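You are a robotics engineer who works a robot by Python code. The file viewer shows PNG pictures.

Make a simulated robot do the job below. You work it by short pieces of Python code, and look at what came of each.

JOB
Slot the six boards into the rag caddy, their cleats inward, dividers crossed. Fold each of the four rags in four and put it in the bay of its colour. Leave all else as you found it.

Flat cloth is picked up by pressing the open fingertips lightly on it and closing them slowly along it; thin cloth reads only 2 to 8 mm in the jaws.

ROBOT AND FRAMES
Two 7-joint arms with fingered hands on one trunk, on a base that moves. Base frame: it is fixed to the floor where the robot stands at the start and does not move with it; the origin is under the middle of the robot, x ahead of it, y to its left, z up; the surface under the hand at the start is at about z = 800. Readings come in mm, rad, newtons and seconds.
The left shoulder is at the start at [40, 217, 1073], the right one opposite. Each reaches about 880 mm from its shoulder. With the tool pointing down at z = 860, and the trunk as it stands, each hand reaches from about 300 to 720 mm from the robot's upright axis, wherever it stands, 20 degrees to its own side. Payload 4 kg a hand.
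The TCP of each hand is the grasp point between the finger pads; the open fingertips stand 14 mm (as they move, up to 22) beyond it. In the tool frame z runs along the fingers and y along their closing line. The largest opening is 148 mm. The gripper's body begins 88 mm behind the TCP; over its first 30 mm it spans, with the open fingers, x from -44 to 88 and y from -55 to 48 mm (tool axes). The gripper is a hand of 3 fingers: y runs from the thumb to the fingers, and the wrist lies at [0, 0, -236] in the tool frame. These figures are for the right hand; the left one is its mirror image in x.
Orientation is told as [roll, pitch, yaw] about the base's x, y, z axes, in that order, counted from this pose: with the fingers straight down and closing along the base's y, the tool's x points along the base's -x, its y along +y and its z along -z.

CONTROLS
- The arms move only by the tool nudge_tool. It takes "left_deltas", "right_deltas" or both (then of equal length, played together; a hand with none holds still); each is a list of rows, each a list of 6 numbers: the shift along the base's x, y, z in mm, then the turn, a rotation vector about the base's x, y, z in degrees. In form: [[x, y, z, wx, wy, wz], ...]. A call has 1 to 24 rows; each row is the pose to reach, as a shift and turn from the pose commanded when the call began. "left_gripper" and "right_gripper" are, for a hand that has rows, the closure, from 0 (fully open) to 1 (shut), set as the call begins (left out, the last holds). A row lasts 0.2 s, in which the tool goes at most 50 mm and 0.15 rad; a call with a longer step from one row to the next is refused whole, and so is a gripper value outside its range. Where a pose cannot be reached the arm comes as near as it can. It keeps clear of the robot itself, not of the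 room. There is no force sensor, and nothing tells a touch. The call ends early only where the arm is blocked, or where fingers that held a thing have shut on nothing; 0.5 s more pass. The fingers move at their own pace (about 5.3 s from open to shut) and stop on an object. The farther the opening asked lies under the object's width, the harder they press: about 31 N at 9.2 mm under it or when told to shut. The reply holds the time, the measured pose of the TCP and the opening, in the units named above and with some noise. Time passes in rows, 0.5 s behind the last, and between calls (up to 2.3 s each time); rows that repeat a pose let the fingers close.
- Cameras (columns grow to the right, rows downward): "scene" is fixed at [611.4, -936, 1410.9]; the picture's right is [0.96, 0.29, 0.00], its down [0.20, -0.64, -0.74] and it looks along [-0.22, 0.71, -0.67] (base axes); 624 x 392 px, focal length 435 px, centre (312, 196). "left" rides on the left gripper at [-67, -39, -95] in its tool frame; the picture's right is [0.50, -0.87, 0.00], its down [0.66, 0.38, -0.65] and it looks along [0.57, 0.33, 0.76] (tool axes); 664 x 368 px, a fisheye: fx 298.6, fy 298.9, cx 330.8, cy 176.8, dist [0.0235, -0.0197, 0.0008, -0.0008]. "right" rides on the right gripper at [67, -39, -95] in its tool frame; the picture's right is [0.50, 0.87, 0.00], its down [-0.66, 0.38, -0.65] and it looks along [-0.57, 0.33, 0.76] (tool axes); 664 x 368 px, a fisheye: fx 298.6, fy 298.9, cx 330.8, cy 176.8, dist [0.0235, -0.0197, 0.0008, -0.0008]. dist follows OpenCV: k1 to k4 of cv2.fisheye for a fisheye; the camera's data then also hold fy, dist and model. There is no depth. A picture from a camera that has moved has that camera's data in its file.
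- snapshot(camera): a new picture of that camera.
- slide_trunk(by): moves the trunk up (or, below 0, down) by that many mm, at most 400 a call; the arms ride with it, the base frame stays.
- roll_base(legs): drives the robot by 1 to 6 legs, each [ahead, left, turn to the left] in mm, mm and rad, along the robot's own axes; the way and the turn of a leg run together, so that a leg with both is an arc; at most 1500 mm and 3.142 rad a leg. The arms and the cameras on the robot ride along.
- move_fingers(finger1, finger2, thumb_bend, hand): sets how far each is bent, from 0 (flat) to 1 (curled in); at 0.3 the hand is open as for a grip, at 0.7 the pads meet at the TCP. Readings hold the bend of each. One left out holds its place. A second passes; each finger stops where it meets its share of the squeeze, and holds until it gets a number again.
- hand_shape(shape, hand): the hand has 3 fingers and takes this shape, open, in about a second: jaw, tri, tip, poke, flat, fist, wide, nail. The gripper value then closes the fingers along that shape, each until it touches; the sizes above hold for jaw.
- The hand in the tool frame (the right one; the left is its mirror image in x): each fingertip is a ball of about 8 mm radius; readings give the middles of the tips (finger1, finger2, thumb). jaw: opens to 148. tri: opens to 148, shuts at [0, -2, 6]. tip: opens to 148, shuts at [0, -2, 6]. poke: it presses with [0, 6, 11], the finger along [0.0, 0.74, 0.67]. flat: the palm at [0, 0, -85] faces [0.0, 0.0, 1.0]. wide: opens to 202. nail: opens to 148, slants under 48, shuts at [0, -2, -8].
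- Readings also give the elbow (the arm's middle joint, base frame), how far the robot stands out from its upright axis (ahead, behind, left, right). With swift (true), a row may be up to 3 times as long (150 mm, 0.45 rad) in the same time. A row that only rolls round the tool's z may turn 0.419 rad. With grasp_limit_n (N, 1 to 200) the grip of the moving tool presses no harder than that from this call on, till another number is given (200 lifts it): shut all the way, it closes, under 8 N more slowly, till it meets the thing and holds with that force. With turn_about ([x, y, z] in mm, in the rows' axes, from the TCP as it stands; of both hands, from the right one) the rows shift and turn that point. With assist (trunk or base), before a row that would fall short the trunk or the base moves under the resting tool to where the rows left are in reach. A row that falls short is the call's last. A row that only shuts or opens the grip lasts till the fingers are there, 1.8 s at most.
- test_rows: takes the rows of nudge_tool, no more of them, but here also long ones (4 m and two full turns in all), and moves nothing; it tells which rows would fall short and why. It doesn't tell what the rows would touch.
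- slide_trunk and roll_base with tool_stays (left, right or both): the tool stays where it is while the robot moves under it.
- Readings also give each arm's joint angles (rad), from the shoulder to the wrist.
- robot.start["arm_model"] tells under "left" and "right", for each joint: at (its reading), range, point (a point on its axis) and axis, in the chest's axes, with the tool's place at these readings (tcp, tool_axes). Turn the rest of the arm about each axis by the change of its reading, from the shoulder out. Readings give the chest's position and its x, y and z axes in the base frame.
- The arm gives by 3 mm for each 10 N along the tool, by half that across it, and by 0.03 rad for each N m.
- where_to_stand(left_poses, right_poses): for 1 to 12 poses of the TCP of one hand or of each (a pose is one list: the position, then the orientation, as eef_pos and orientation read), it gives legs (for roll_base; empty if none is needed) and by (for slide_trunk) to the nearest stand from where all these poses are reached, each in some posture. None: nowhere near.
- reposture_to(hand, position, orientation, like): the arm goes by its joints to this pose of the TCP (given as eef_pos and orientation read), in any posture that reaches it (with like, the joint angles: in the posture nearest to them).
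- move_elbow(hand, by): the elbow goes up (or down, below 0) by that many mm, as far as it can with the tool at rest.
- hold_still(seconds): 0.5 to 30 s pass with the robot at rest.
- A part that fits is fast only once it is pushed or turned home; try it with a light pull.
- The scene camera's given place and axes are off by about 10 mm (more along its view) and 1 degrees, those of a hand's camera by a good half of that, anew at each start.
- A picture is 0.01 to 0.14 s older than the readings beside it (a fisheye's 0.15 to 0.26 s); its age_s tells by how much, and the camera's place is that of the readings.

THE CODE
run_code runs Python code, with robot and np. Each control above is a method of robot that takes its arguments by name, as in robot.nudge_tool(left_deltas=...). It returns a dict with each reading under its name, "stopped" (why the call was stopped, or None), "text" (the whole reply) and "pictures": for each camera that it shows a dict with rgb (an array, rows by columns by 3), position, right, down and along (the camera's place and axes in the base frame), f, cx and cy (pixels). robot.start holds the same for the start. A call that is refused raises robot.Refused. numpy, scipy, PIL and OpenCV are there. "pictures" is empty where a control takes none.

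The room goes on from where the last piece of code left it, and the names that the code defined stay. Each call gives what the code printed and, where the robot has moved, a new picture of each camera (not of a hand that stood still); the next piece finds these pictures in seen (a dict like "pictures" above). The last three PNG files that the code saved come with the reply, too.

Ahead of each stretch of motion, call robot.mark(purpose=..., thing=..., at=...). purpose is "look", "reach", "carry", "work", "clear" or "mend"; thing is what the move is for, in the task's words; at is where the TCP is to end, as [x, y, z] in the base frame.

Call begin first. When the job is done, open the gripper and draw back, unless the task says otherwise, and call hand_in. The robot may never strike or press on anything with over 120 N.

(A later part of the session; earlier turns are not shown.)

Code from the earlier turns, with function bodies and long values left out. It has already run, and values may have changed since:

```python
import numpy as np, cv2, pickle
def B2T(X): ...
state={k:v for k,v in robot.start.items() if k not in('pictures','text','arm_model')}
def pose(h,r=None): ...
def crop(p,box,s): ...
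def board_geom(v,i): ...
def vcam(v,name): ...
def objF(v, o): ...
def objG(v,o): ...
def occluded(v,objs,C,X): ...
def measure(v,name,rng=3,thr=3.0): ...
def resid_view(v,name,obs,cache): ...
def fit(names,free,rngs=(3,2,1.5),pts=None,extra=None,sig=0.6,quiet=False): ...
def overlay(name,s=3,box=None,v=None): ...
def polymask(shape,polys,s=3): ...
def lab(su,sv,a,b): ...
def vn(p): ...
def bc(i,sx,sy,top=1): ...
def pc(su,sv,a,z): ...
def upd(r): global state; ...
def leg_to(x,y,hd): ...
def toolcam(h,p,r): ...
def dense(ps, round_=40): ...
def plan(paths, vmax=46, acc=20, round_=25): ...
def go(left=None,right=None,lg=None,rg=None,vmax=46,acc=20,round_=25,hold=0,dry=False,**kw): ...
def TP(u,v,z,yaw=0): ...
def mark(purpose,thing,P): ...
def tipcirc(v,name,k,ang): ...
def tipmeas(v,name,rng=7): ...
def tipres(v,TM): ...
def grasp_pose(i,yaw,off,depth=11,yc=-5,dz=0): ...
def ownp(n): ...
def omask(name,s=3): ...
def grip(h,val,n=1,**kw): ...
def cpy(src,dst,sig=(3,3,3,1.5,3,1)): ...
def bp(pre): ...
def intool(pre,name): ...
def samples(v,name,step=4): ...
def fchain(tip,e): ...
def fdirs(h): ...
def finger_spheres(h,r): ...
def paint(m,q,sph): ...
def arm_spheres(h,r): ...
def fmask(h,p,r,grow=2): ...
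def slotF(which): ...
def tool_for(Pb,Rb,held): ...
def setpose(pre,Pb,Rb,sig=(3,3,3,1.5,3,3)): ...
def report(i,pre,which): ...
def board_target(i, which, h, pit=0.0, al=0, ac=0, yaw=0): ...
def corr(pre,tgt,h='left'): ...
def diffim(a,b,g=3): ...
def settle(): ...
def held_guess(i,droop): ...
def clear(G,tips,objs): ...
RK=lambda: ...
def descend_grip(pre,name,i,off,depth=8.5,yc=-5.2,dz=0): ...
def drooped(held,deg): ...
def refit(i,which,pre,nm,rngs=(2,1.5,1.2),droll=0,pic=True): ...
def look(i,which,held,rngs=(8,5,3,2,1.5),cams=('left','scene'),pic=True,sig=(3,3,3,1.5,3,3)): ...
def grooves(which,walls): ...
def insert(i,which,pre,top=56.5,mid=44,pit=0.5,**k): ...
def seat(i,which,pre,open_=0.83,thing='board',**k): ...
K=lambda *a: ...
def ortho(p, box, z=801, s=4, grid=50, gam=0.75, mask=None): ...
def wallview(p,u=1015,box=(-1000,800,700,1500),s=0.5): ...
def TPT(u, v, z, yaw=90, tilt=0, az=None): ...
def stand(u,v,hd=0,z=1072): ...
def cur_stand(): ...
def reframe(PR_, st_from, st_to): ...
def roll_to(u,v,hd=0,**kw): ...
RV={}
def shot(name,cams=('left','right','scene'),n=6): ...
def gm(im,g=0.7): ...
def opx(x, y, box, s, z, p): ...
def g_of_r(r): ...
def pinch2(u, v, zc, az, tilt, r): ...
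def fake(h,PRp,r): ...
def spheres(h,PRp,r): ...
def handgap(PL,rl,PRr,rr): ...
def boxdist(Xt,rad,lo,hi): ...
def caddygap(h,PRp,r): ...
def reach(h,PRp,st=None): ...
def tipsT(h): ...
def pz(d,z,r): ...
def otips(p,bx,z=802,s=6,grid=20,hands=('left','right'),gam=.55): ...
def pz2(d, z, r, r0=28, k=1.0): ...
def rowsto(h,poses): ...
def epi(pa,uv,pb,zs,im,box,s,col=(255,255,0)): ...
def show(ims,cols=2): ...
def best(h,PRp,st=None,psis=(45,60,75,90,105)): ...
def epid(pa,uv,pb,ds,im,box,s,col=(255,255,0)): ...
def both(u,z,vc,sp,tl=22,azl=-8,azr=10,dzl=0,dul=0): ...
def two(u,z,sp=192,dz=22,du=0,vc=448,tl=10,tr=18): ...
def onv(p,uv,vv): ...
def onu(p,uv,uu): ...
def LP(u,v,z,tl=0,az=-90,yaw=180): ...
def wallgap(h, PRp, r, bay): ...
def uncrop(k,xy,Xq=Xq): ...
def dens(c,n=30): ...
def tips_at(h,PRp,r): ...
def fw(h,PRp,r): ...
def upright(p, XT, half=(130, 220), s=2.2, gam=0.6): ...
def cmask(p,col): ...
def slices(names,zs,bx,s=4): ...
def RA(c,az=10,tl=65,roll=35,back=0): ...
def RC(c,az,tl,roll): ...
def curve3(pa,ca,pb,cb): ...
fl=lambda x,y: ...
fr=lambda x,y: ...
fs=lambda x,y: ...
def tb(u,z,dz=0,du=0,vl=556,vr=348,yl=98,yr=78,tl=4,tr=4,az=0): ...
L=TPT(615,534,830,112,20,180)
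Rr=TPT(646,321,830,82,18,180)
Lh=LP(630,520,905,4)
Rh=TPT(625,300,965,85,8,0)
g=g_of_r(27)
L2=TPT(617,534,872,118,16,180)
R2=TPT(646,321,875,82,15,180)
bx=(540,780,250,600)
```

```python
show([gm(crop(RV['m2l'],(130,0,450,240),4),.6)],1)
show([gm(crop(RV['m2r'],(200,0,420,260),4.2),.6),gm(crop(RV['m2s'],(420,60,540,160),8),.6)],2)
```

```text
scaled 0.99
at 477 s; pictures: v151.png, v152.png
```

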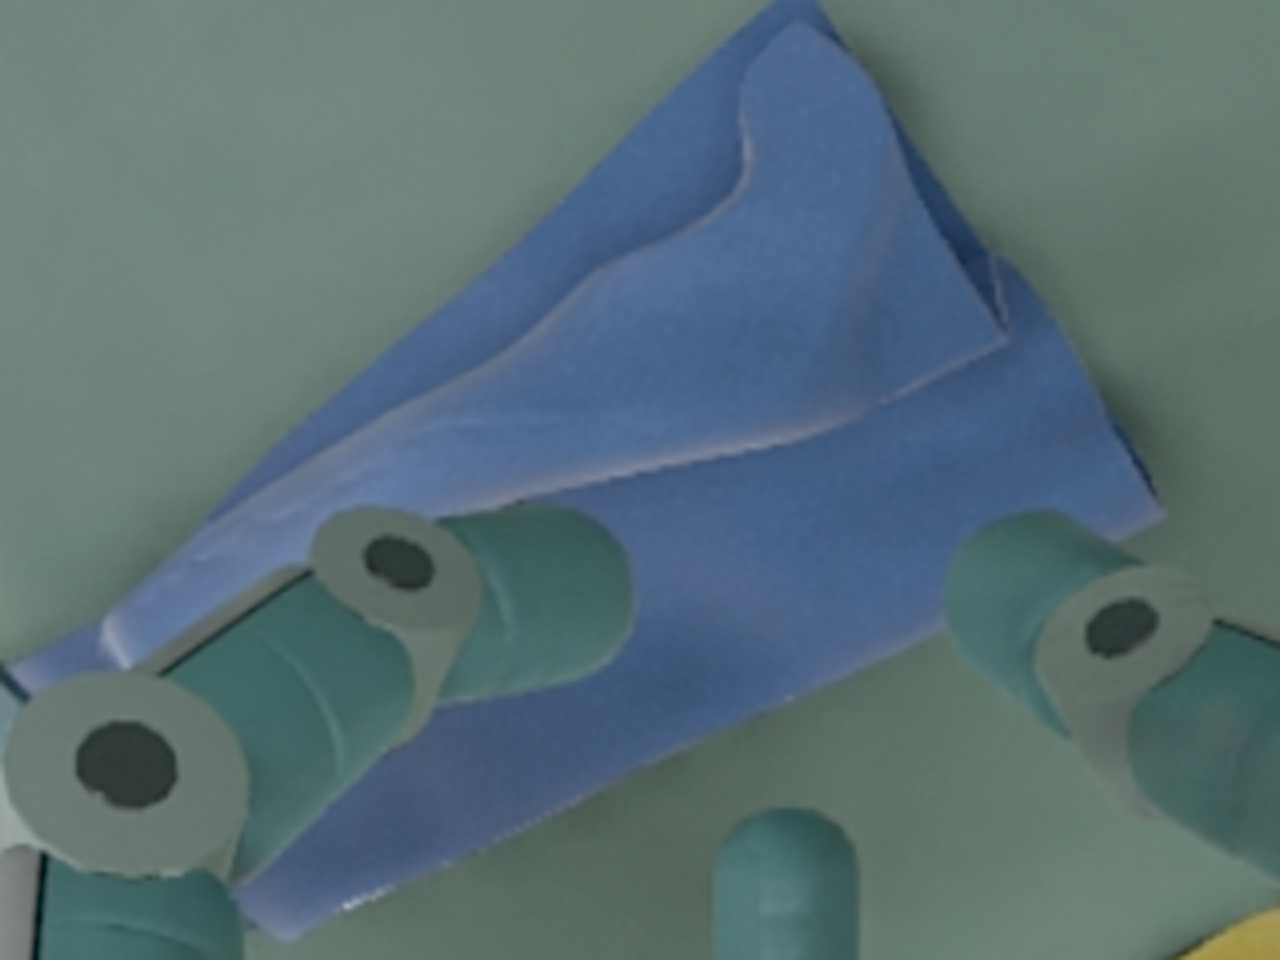

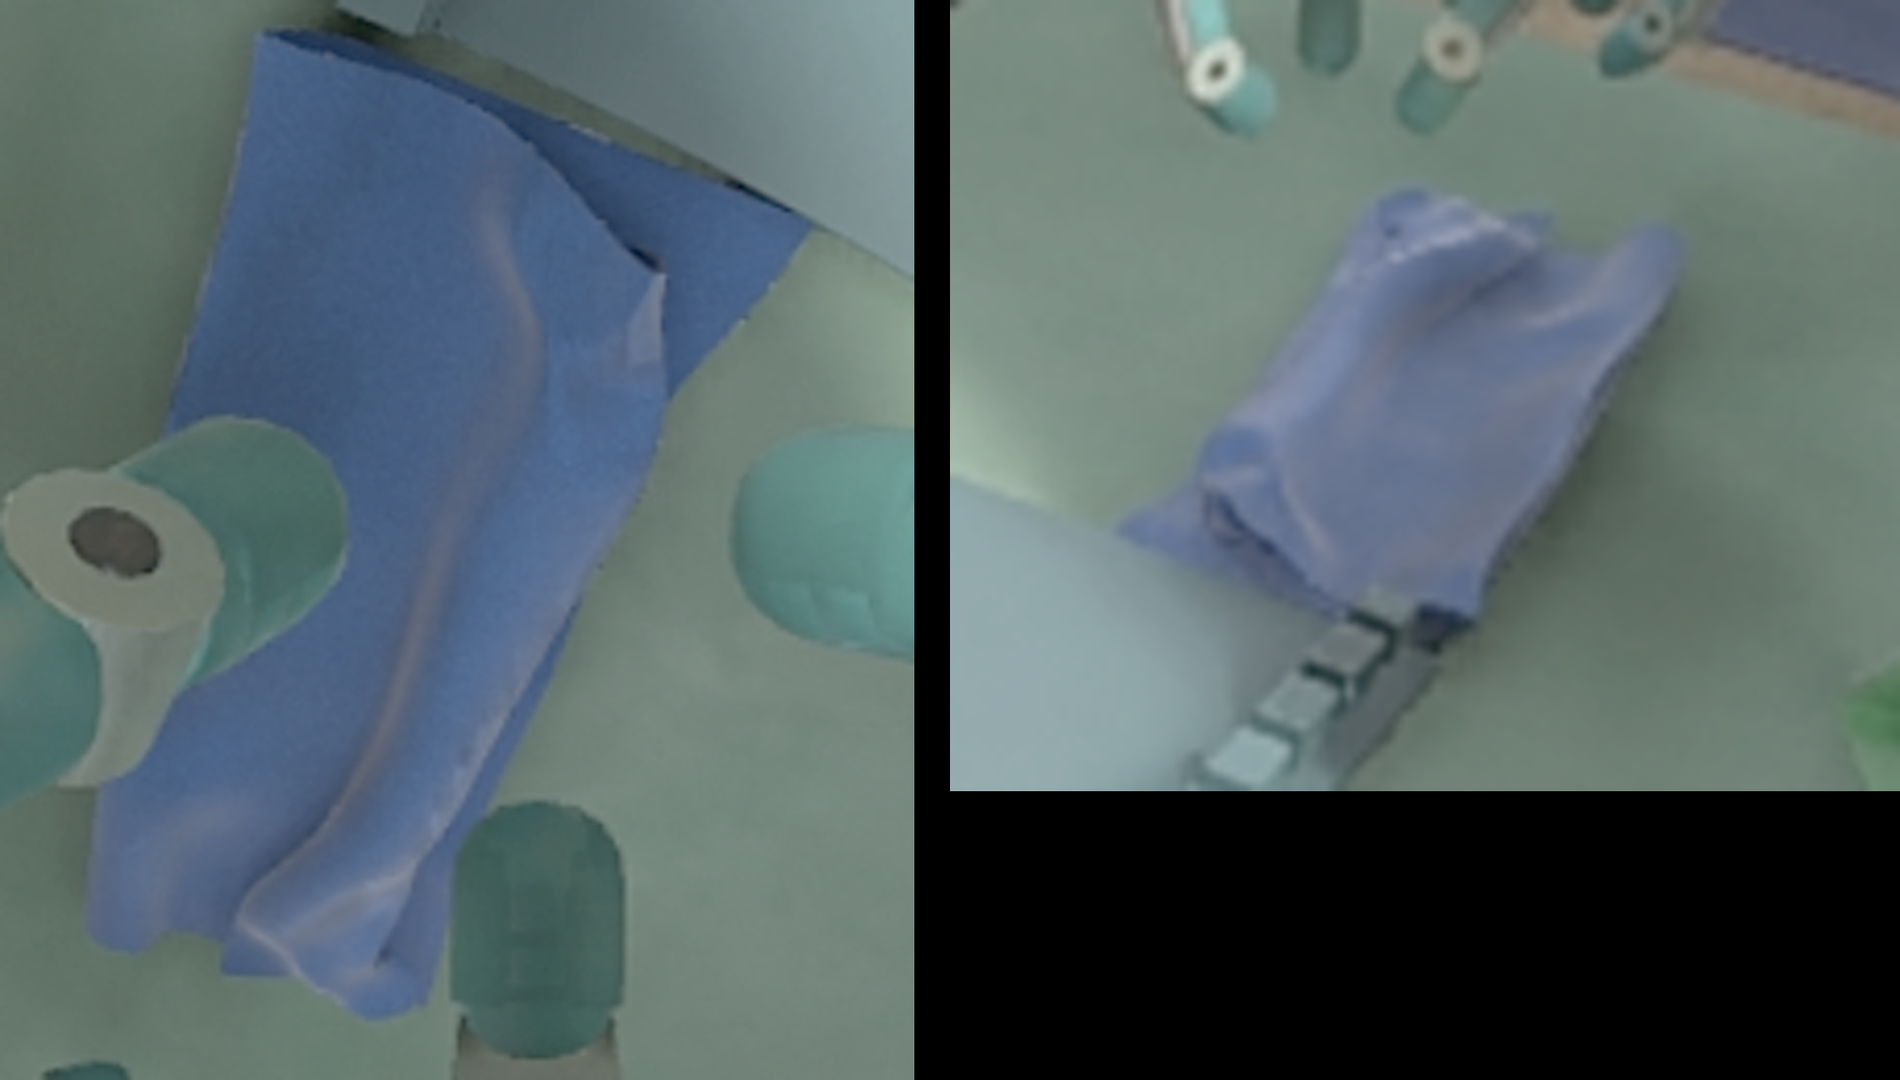

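```python
az=94.5; e=np.array([628,550.5]); c=e-38*np.array([np.cos(np.radians(az)),np.sin(np.radians(az))]); print(c)
G=TPT(c[0],c[1],816.7,az+90,4.6,az-180); H=TPT(c[0],c[1],850,az+90,4.6,az-180)
mark('reach','blue rag',G[0])
upd(robot.move_fingers(finger1=0.69,finger2=0.69,thumb_bend=0.48,hand='left'))
print(state['left_fingertips']); print(B2T(np.array(state['left_fingertips'])@G[1].T+G[0]))
go(left=[H,G],vmax=25,acc=8)
print(tipsT('left'),state['left_bend'])
shot('m3',('left','right'))
bx=(560,720,440,600)
show([gm(RV['m3l']['rgb'],.6),gm(RV['m3r']['rgb'],.6),otips(RV['m3l'],bx,804,4,20),otips(RV['m3r'],bx,804,4,20)],2)
```

```text
[631.  512.6]
[[-8.9, 5.1, 5.5], [8.9, 4.8, 5.8], [0.2, -49.5, 6.4]]
[[622.5 506.4 811.6]
 [640.3 508.1 811.3]
 [627.3 561.3 806.4]]
left rows 6 T [630.7 512.4 817.8] err [-0.3 -0.1  1.1] [0.38, -0.36, 0.03] gap 39.1 q [1.55, 0.37, -1.58, 1.51, -2.13, 1.78, 2.22]
[[622.3 506.3 812.6]
 [639.4 507.9 812.3]
 [627.1 561.2 807.9]] [0.69, 0.69, 0.48]
at 480 s; pictures: scene, left, v153.png
```

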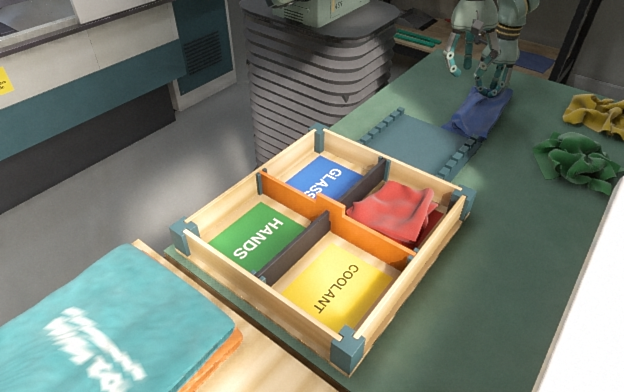

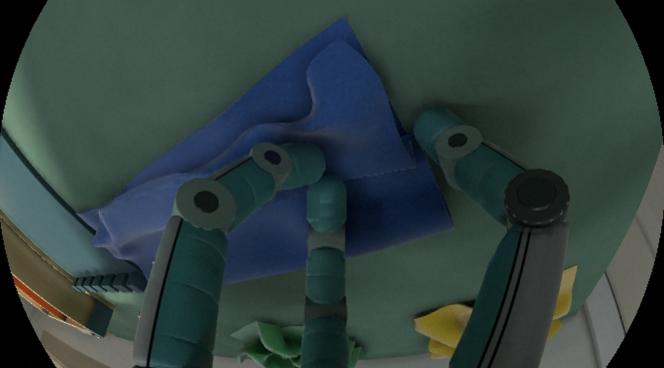

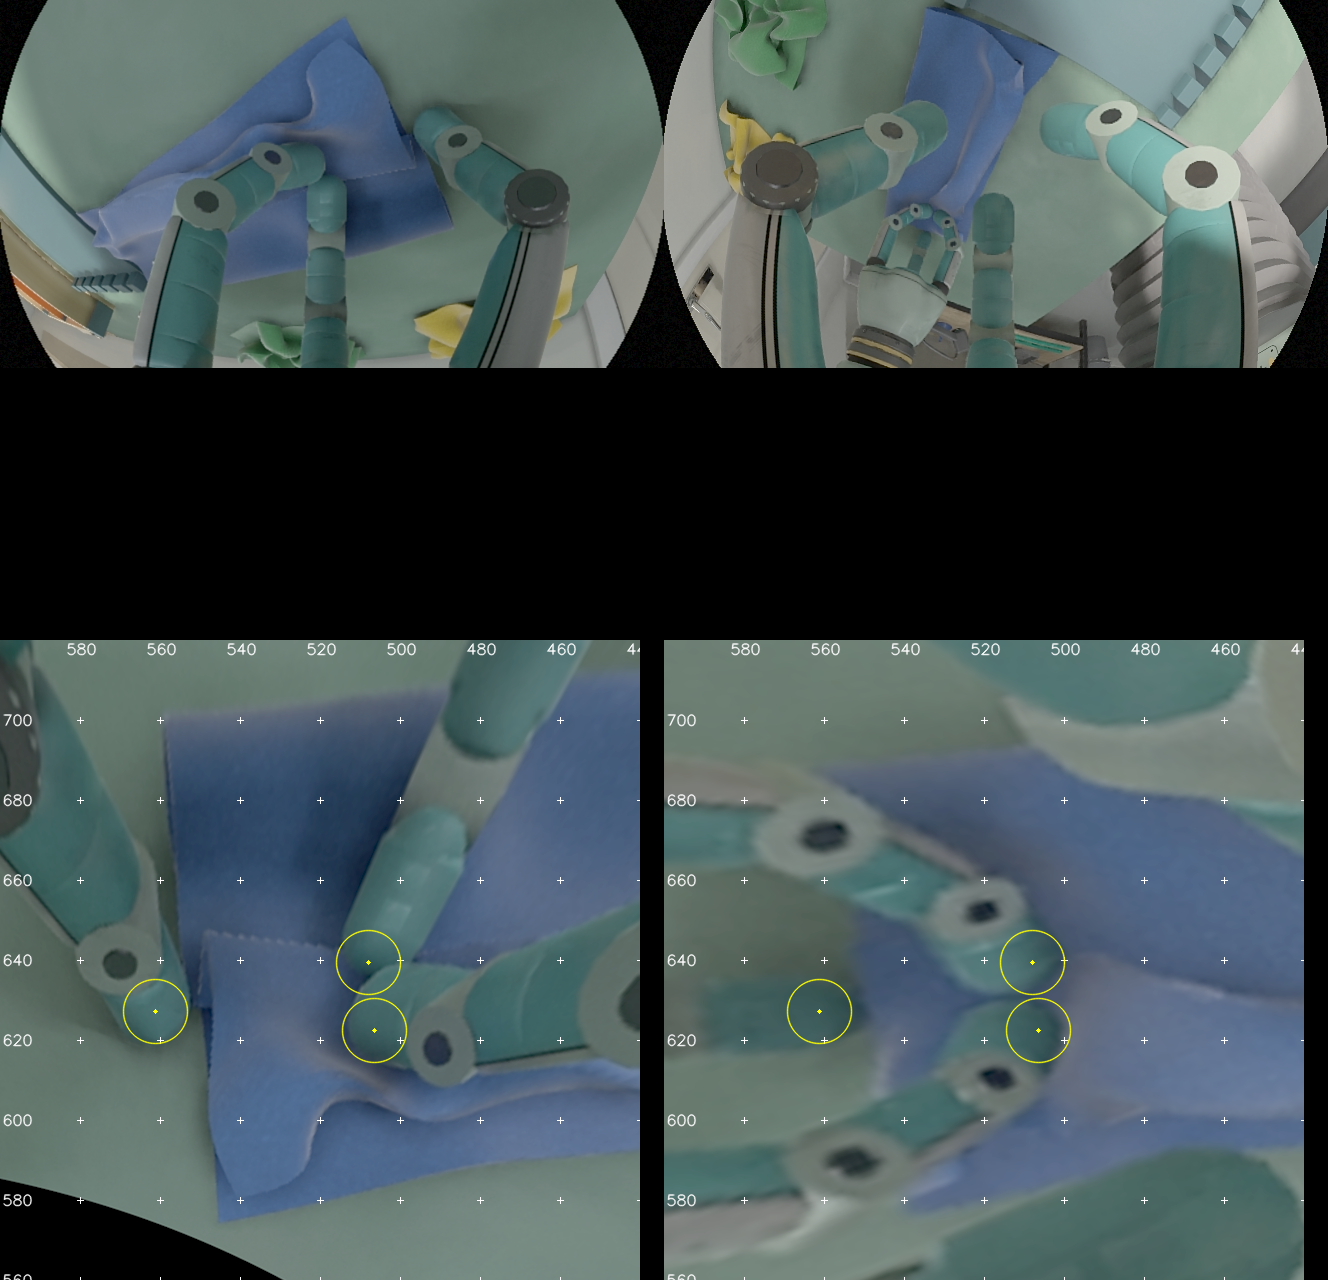

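```python
mark('work','blue rag',TPT(c[0],c[1],870,az+90,4.6,az-180)[0])
upd(robot.move_fingers(thumb_bend=0.6,hand='left')); print(tipsT('left'),state['left_bend'])
shot('m4',('left',),2)
upd(robot.move_fingers(finger1=0.72,finger2=0.72,thumb_bend=0.72,hand='left')); print(tipsT('left'),state['left_bend'],state['left_finger_gap'])
shot('m5',('left',),2)
go(left=[TPT(c[0]+1,c[1]-6,868,az+90,4,az-180)],vmax=20,acc=8)
print(tipsT('left'),state['left_bend'],state['left_finger_gap'])
settle(); shot('m6')
show([gm(crop(RV[k],(200,10,520,270),2.8),.6) for k in('m4l','m5l','m6l')]+[gm(crop(RV['m6r'],(180,100,400,280),4),.6)],2)
```

```text
[[623.  507.4 812.2]
 [640.4 506.9 810.1]
 [630.1 535.1 810.7]] [0.69, 0.68, 0.62]
[[624.6 507.  812.2]
 [639.3 507.2 813. ]
 [630.6 523.4 809.6]] [0.7, 0.7, 0.69] 2.4
left rows 5 T [631.8 505.7 866.5] err [-0.6 -0.8 -1.5] [-0.23, -0.11, 0.03] gap 2.2 q [1.64, 0.36, -1.57, 1.49, -2.08, 1.86, 2.18]
[[626.1 499.8 861. ]
 [638.3 498.7 860.9]
 [630.8 516.1 860. ]] [0.7, 0.7, 0.69] 2.2
at 484 s; pictures: scene, left, v154.png
```

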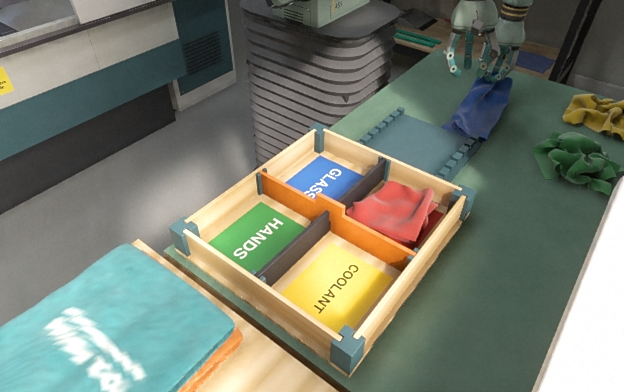

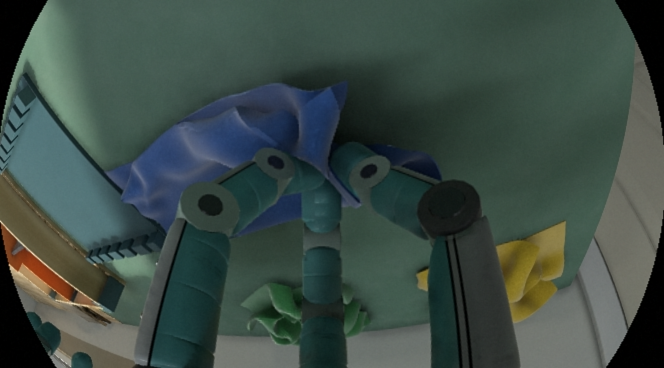

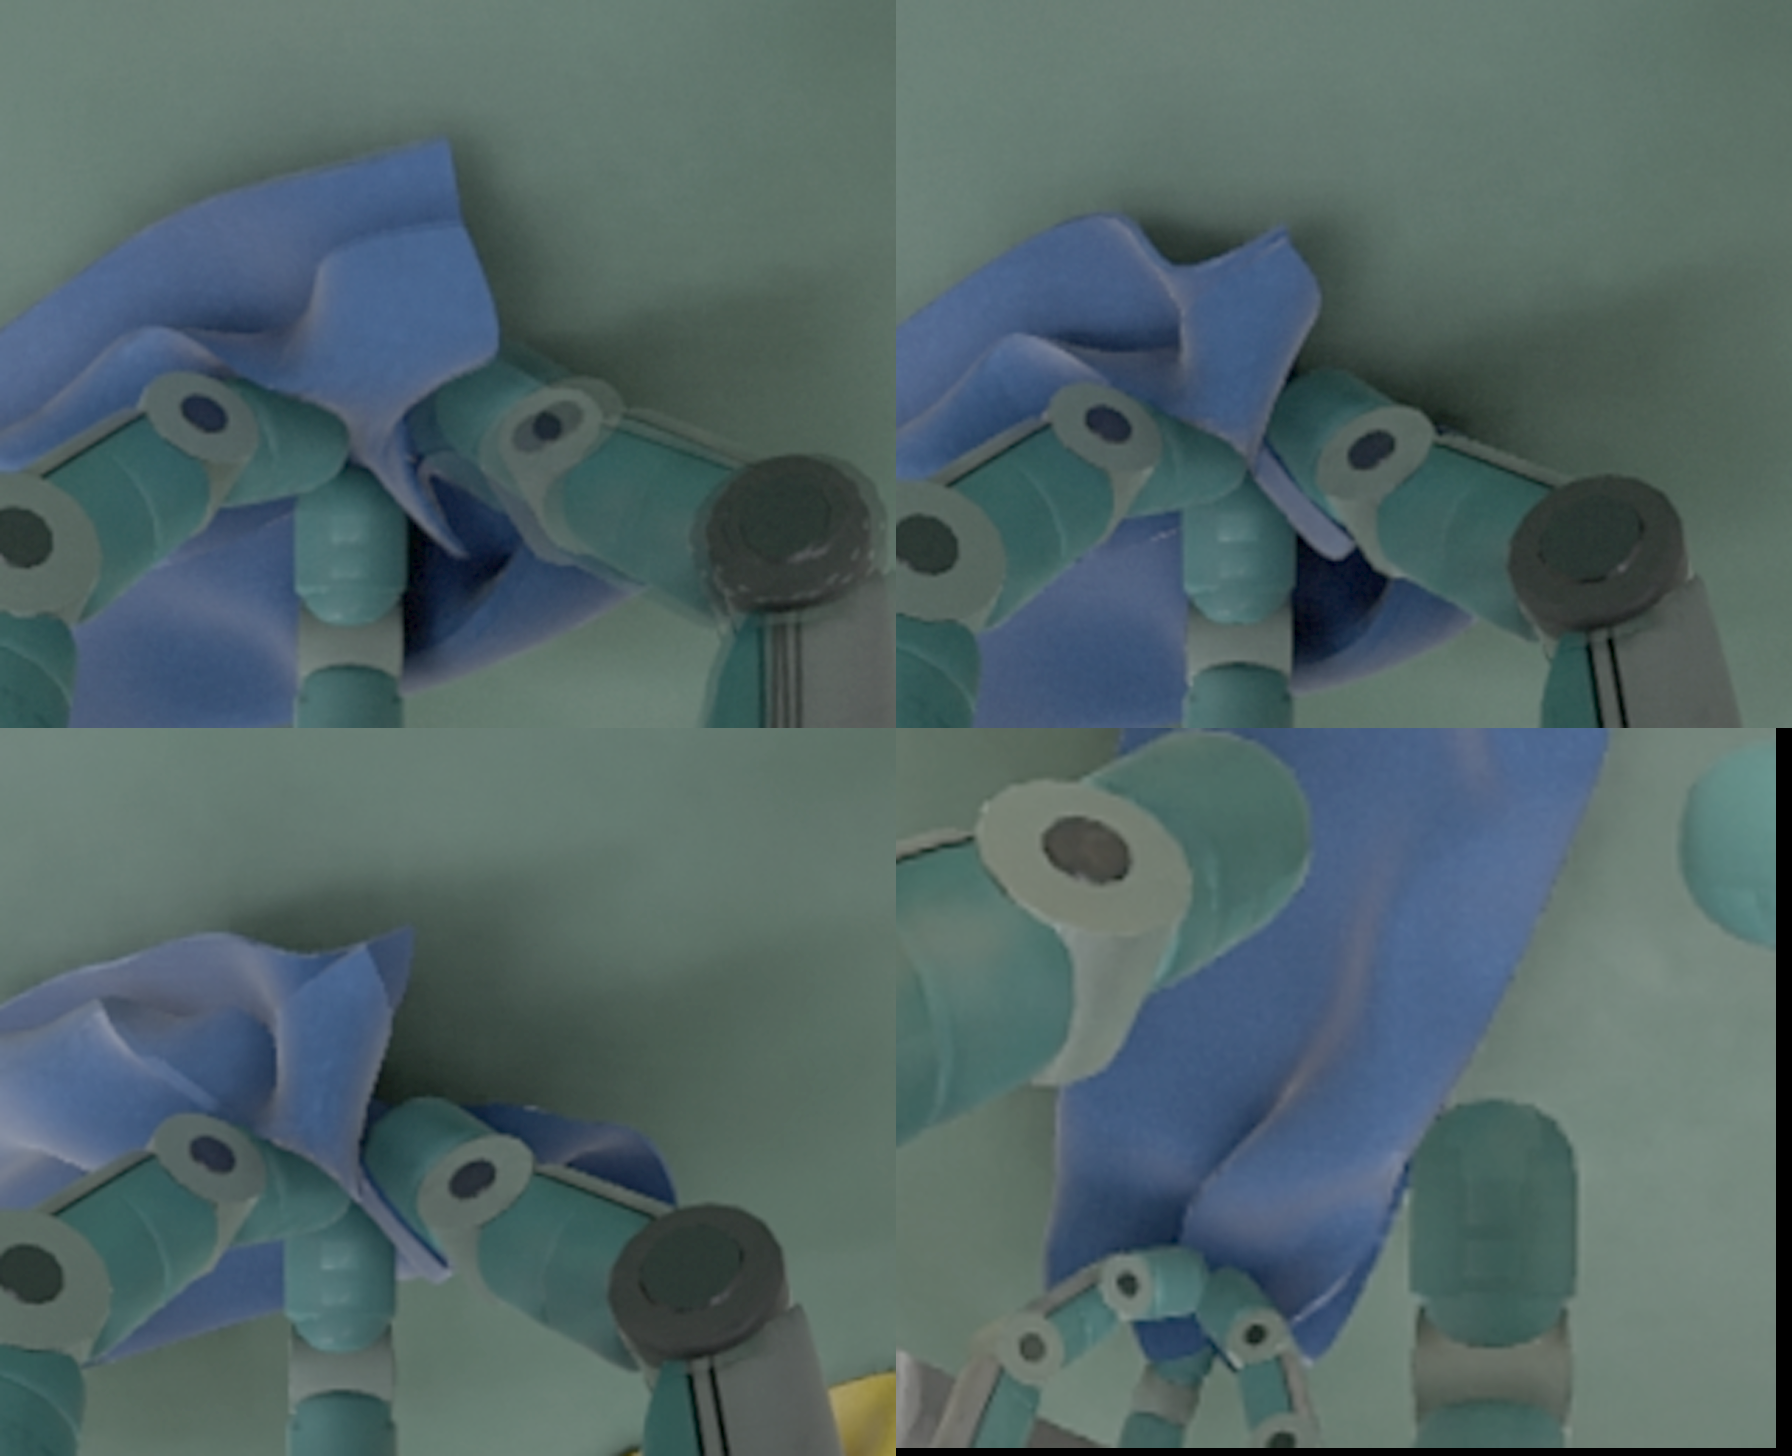

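```python
print(state['trunk travel left (down, up)'],cur_stand())
s0=cur_stand(); b0=B2T([s0[0],s0[1],0]); dv=b0[1]+154; print(b0,dv)
print([ (j['range']) for j in robot.start['arm_model']['left']['joints']] if 'joints' in robot.start['arm_model']['left'] else robot.start['arm_model']['left'])
U_=495
Lw=[LP(615,500,960,2),LP(560,540,1075),LP(U_-4,2+dv,1125)]
Rw=[TPT(615,280,975,85,8,0),TPT(590,250,990,85,8,0),TPT(560,230,1000,80,8,0)]
go(left=Lw,right=Rw,dry=True)
go(left=Lw+[LP(U_-4,2+dv,1075),LP(U_-4,-14+dv,1038),LP(U_-4,-50+dv,1010),LP(U_-4,-150+dv,925),LP(U_-4,-95+dv,917),LP(U_-4,-45+dv,882),LP(U_-4,-32+dv,839,7,90)],dry=True)
print(handgap(LP(U_-4,-150+dv,925),10,Rw[-1],27))
```

```text
[-240.0, 266.0] (np.float64(248.6136506907476), np.float64(373.55059972765105), np.float64(-21.518396108720772), np.float64(1070.3))
[ 89.4 439.7   0. ] 593.718018872848
{'at': [2.01149, 0.1227, -1.56835, 1.49679, -1.81985, 2.03313, -0.85661], 'range': [[-1.15192, 2.96706], [-0.40143, 2.56563], [-2.56563, 2.56563], [0.03491, 2.51327], [-2.86234, 2.86234], [-2.86234, 2.86234], [-3.00197, 3.00197]], 'point': [[35.9, 148.5, 0.7], [35.9, 218.6, 0.5], [134.1, 232.1, 47.3], [366.4, 233.8, 158.1], [408.6, 152.5, 178.6], [441.8, -32.7, 195.2], [442.2, -32.8, 140.2]], 'axis': [[0.0, -1.0, 0.0019], [-0.4301, 0.0017, 0.9028], [-0.896, -0.1232, -0.4266], [0.4304, -0.0041, -0.9027], [-0.1755, 0.9805, -0.0882], [0.5634, 0.6561, 0.5021], [-0.0067, 0.0028, 1.0]], 'slides': [False, False, False, False, False, False, False], 'tcp': [443.4, -33.3, -40.5], 'tool_axes': [[-1.0, -0.0007, -0.0067], [-0.0007, 1.0, -0.0028], [0.0067, -0.0028, -1.0]]}
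9 rows; every row is in reach
left fingertips at the last pose, as now bent (base frame): [[672.0, 365.0, 1119.0], [682.0, 358.0, 1119.0], [683.0, 377.0, 1119.0]]
right fingertips at the last pose, as now bent (base frame): [[582.0, -11.0, 992.0], [608.0, 30.0, 993.0], [629.0, -12.0, 998.0]]
18 rows; every row is in reach
left fingertips at the last pose, as now bent (base frame): [[659.0, 334.0, 833.0], [670.0, 328.0, 832.0], [671.0, 346.0, 835.0]]
111.33565195735062
at 484 s; pictures: scene
```

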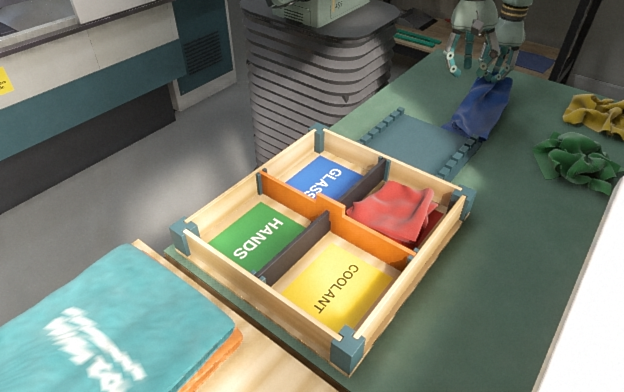

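```python
mark('carry','blue rag',Lw[-1][0])
go(left=Lw,right=Rw,vmax=36,acc=12)
upd(robot.hold_still(seconds=1.0)); shot('m7',n=2)
im,back=upright(RV['m7r'],(495,596,1010),(110,150),3)
show([gm(RV['m7l']['rgb'],.6),gm(RV['m7r']['rgb'],.6),im,gm(RV['m7s']['rgb'],.7)],2); print(tipsT('left'),state['left_bend'])
```

```text
left rows 12 T [ 490.9  596.2 1124.8] err [ 0.1  0.5 -0.2] [0.26, 0.33, 0.23] gap 2.2 q [2.23, 0.58, -1.54, 1.73, -1.82, 2.35, 1.93]
right rows 12 T [ 560.1  230.1 1000.1] err [0.1 0.1 0.1] [0.13, 0.23, -0.13] gap 38.4 q [2.19, 0.76, -1.88, 1.91, -1.8, 1.8, 0.71]
[[ 483.   591.4 1118.8]
 [ 498.6  589.7 1119. ]
 [ 490.8  607.  1119. ]] [0.7, 0.7, 0.69]
at 490 s; pictures: scene, right, left, v155.png
```

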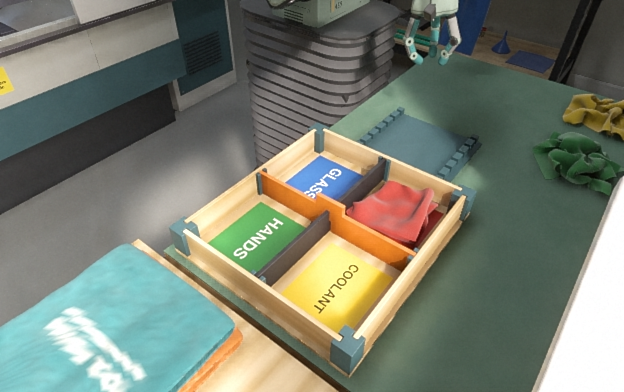

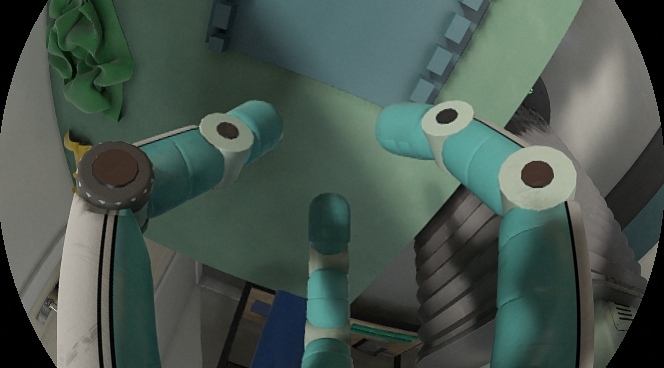

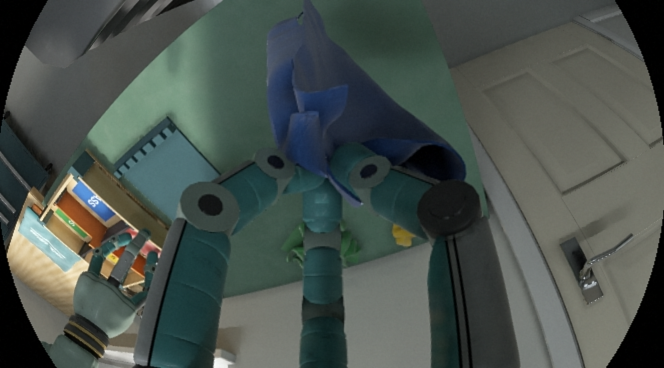

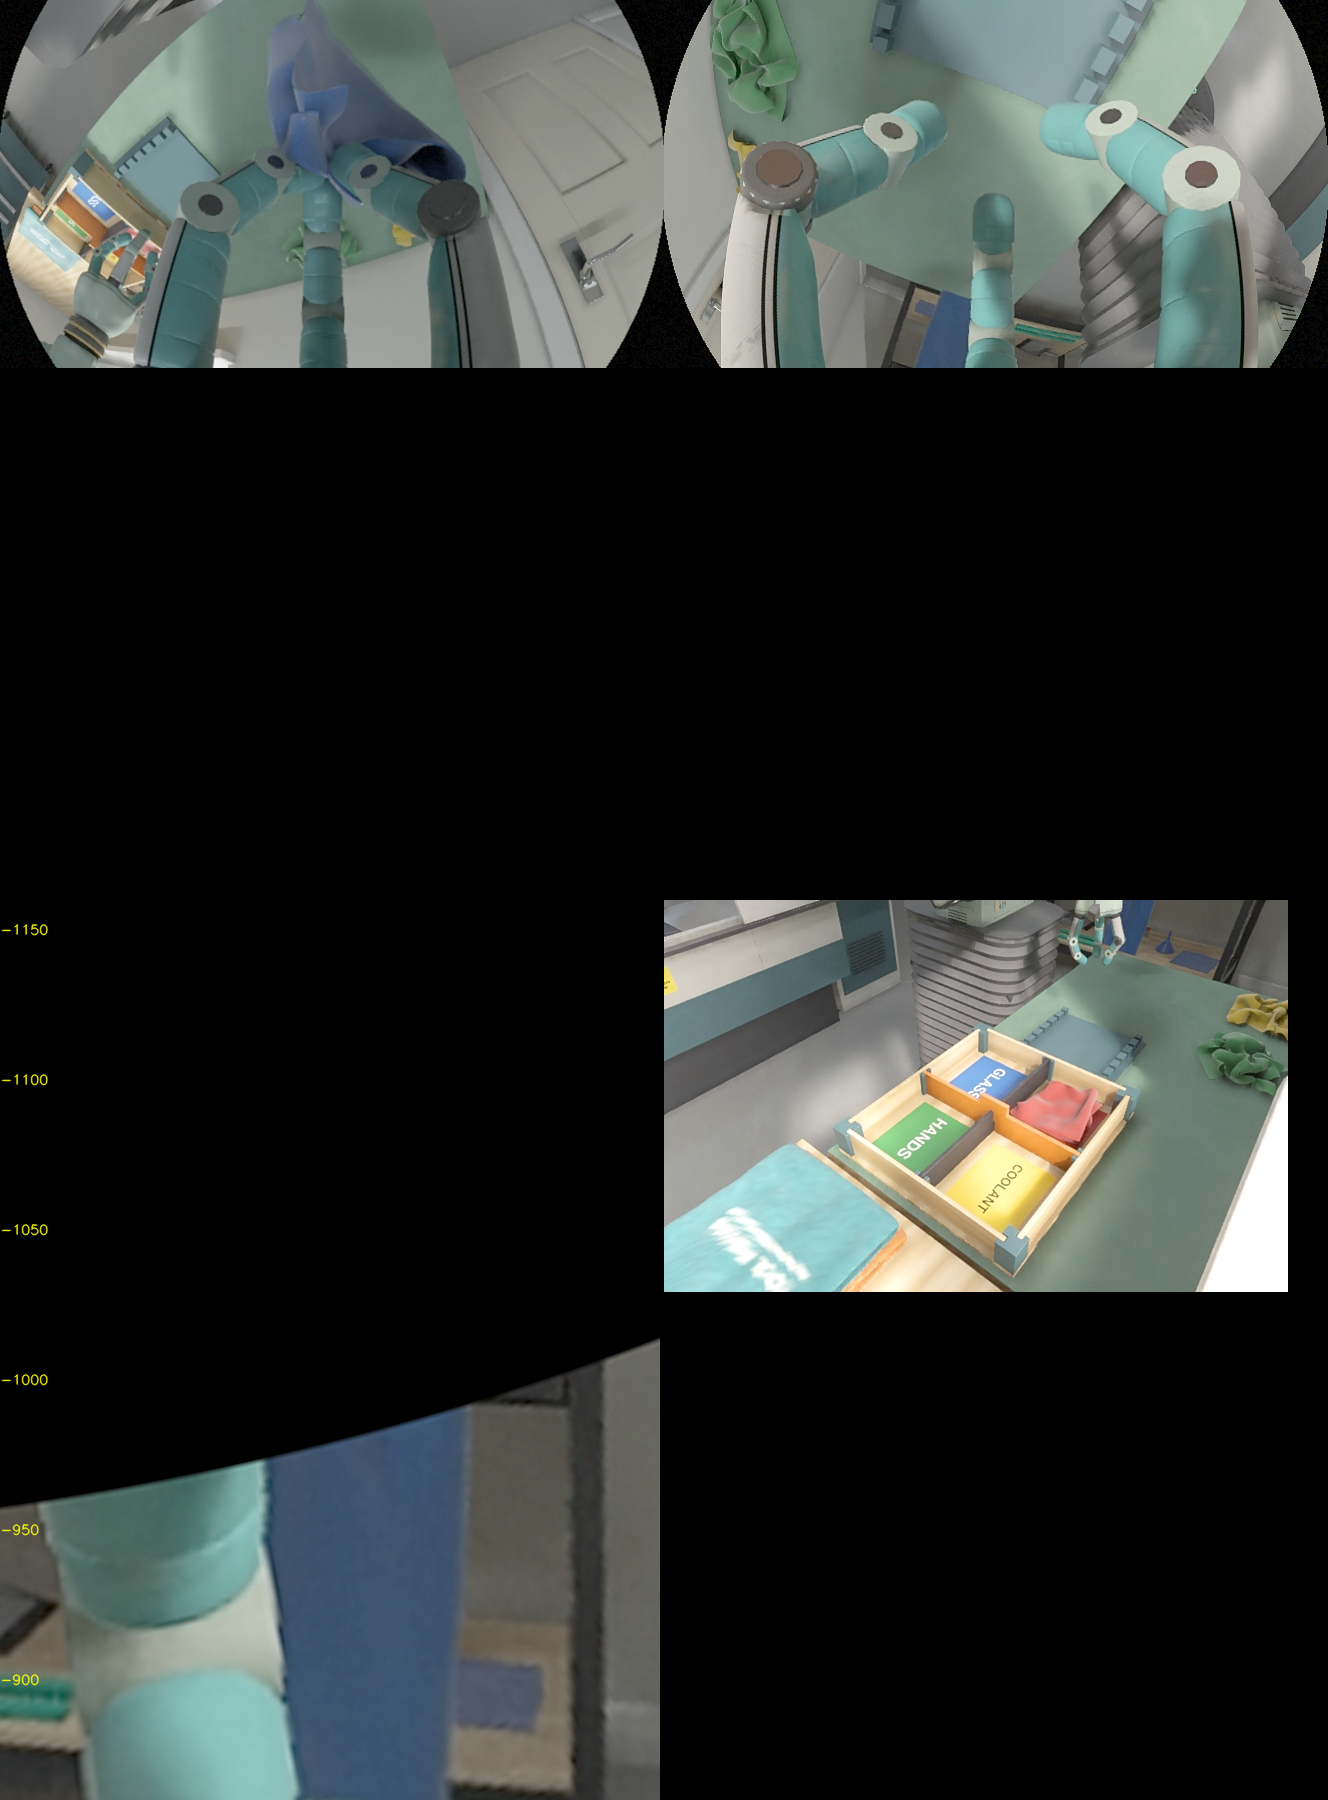

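```python
im,back=upright(RV['m7r'],(495,596,900),(130,110),3)
im2,back2=upright(RV['m7s'],(495,596,900),(130,110),3)
show([im,im2,gm(crop(RV['m7l'],(230,0,490,230),3),.6)],2)
```

```text
at 490 s; pictures: v156.png
```

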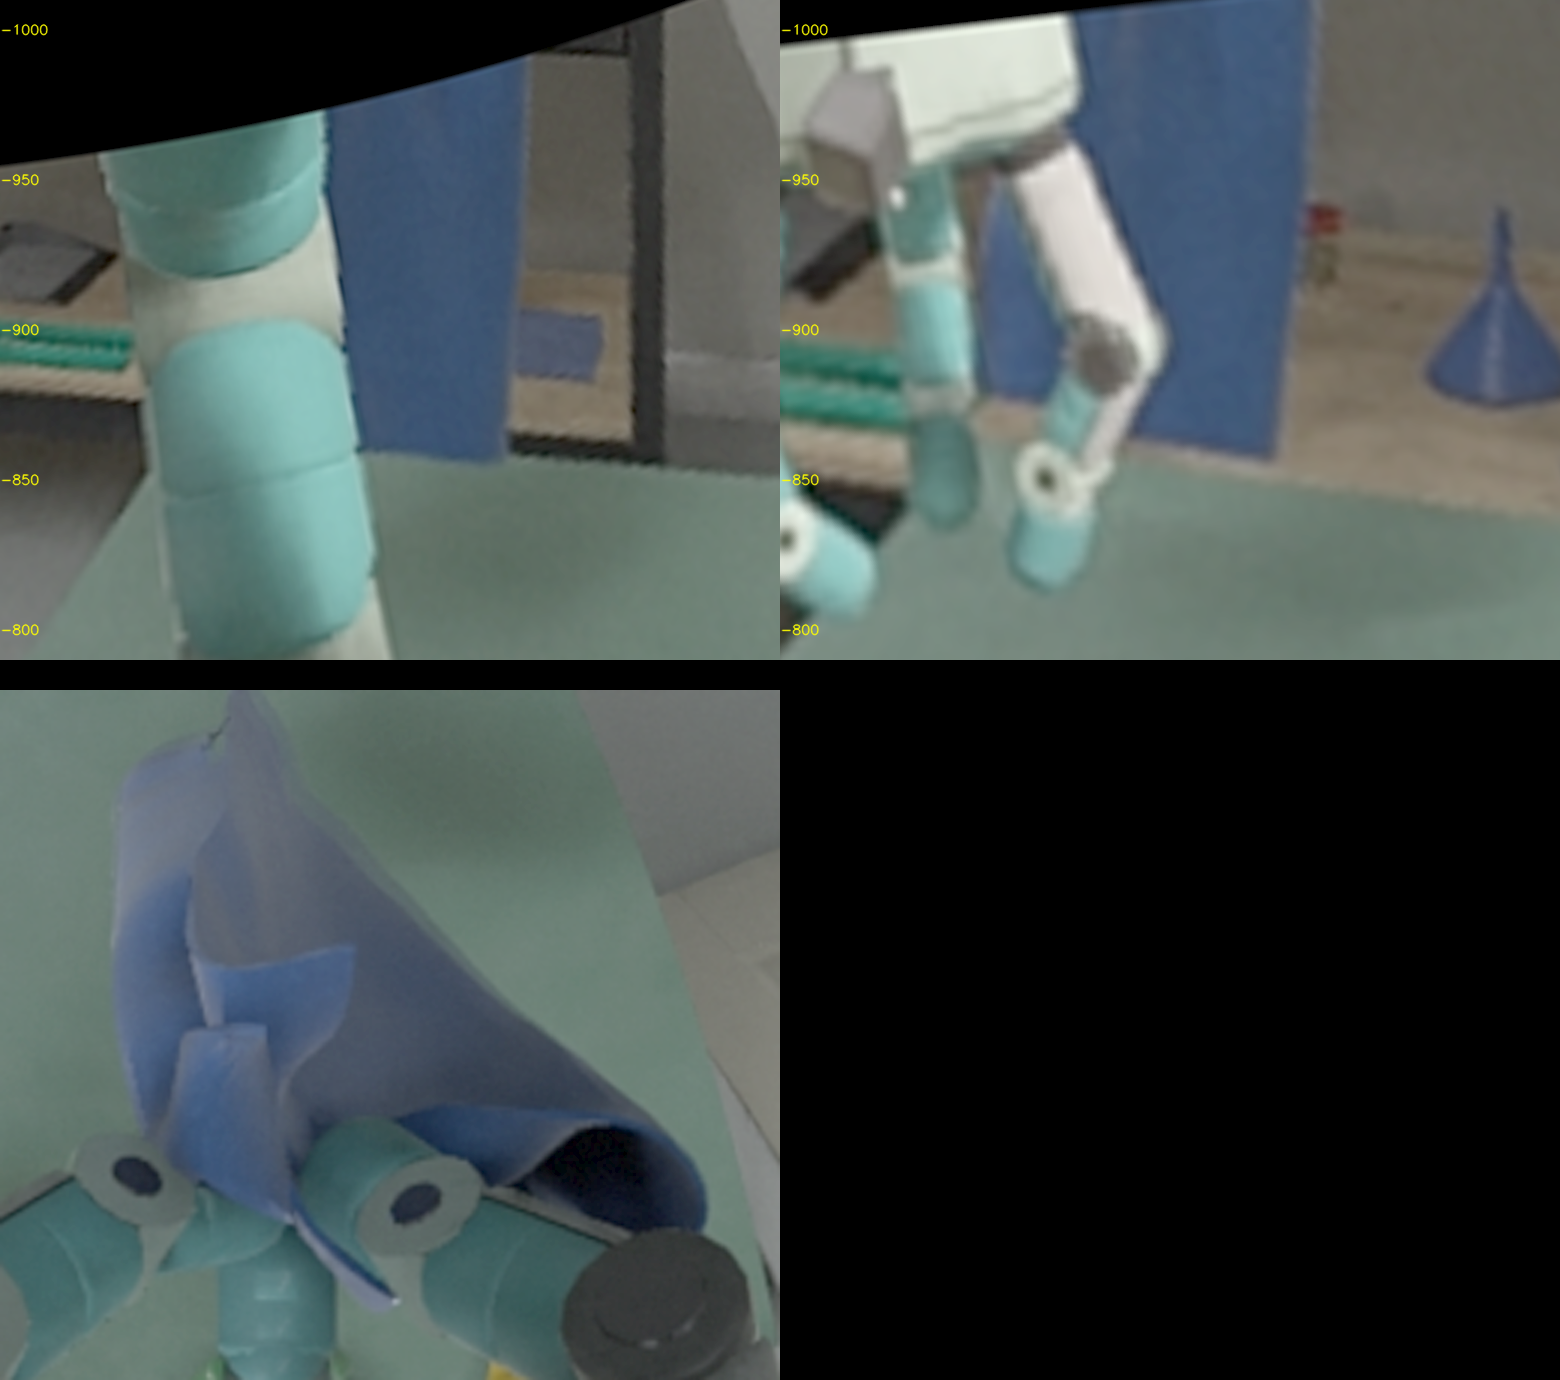

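```python
Pq=LP(U_-4,2+dv,1150)
mark('carry','blue rag',LP(U_-4,2,1150)[0])
go(left=[Pq],vmax=20,acc=10)
roll_to(92,-154)
upd(robot.hold_still(seconds=1.0)); shot('m8',n=2)
print(B2T(pose('left')[0]),B2T(pose('right')[0]))
XT=B2T(pose('left')[0]); XT[2]=950
im,back=upright(RV['m8r'],XT,(130,150),3)
im2,back2=upright(RV['m8s'],XT,(130,150),3)
show([im,im2],2); show([gm(crop(RV['m8l'],(130,0,490,260),3),.6)],1)
```

```text
left rows 3 T [ 490.9  595.8 1150.3] err [-0.1  0.2  0.3] [0.02, -0.26, -0.34] gap 2.2 q [2.3, 0.56, -1.57, 1.66, -1.82, 2.4, 1.85]
base T [  91.9 -153.8] hd -0.1 chest z 1070.0
[ 496.6   -2.9 1150.3] [ 561.1 -367.8 1000.5]
at 498 s; pictures: scene, right, left, v157.png, v158.png
```

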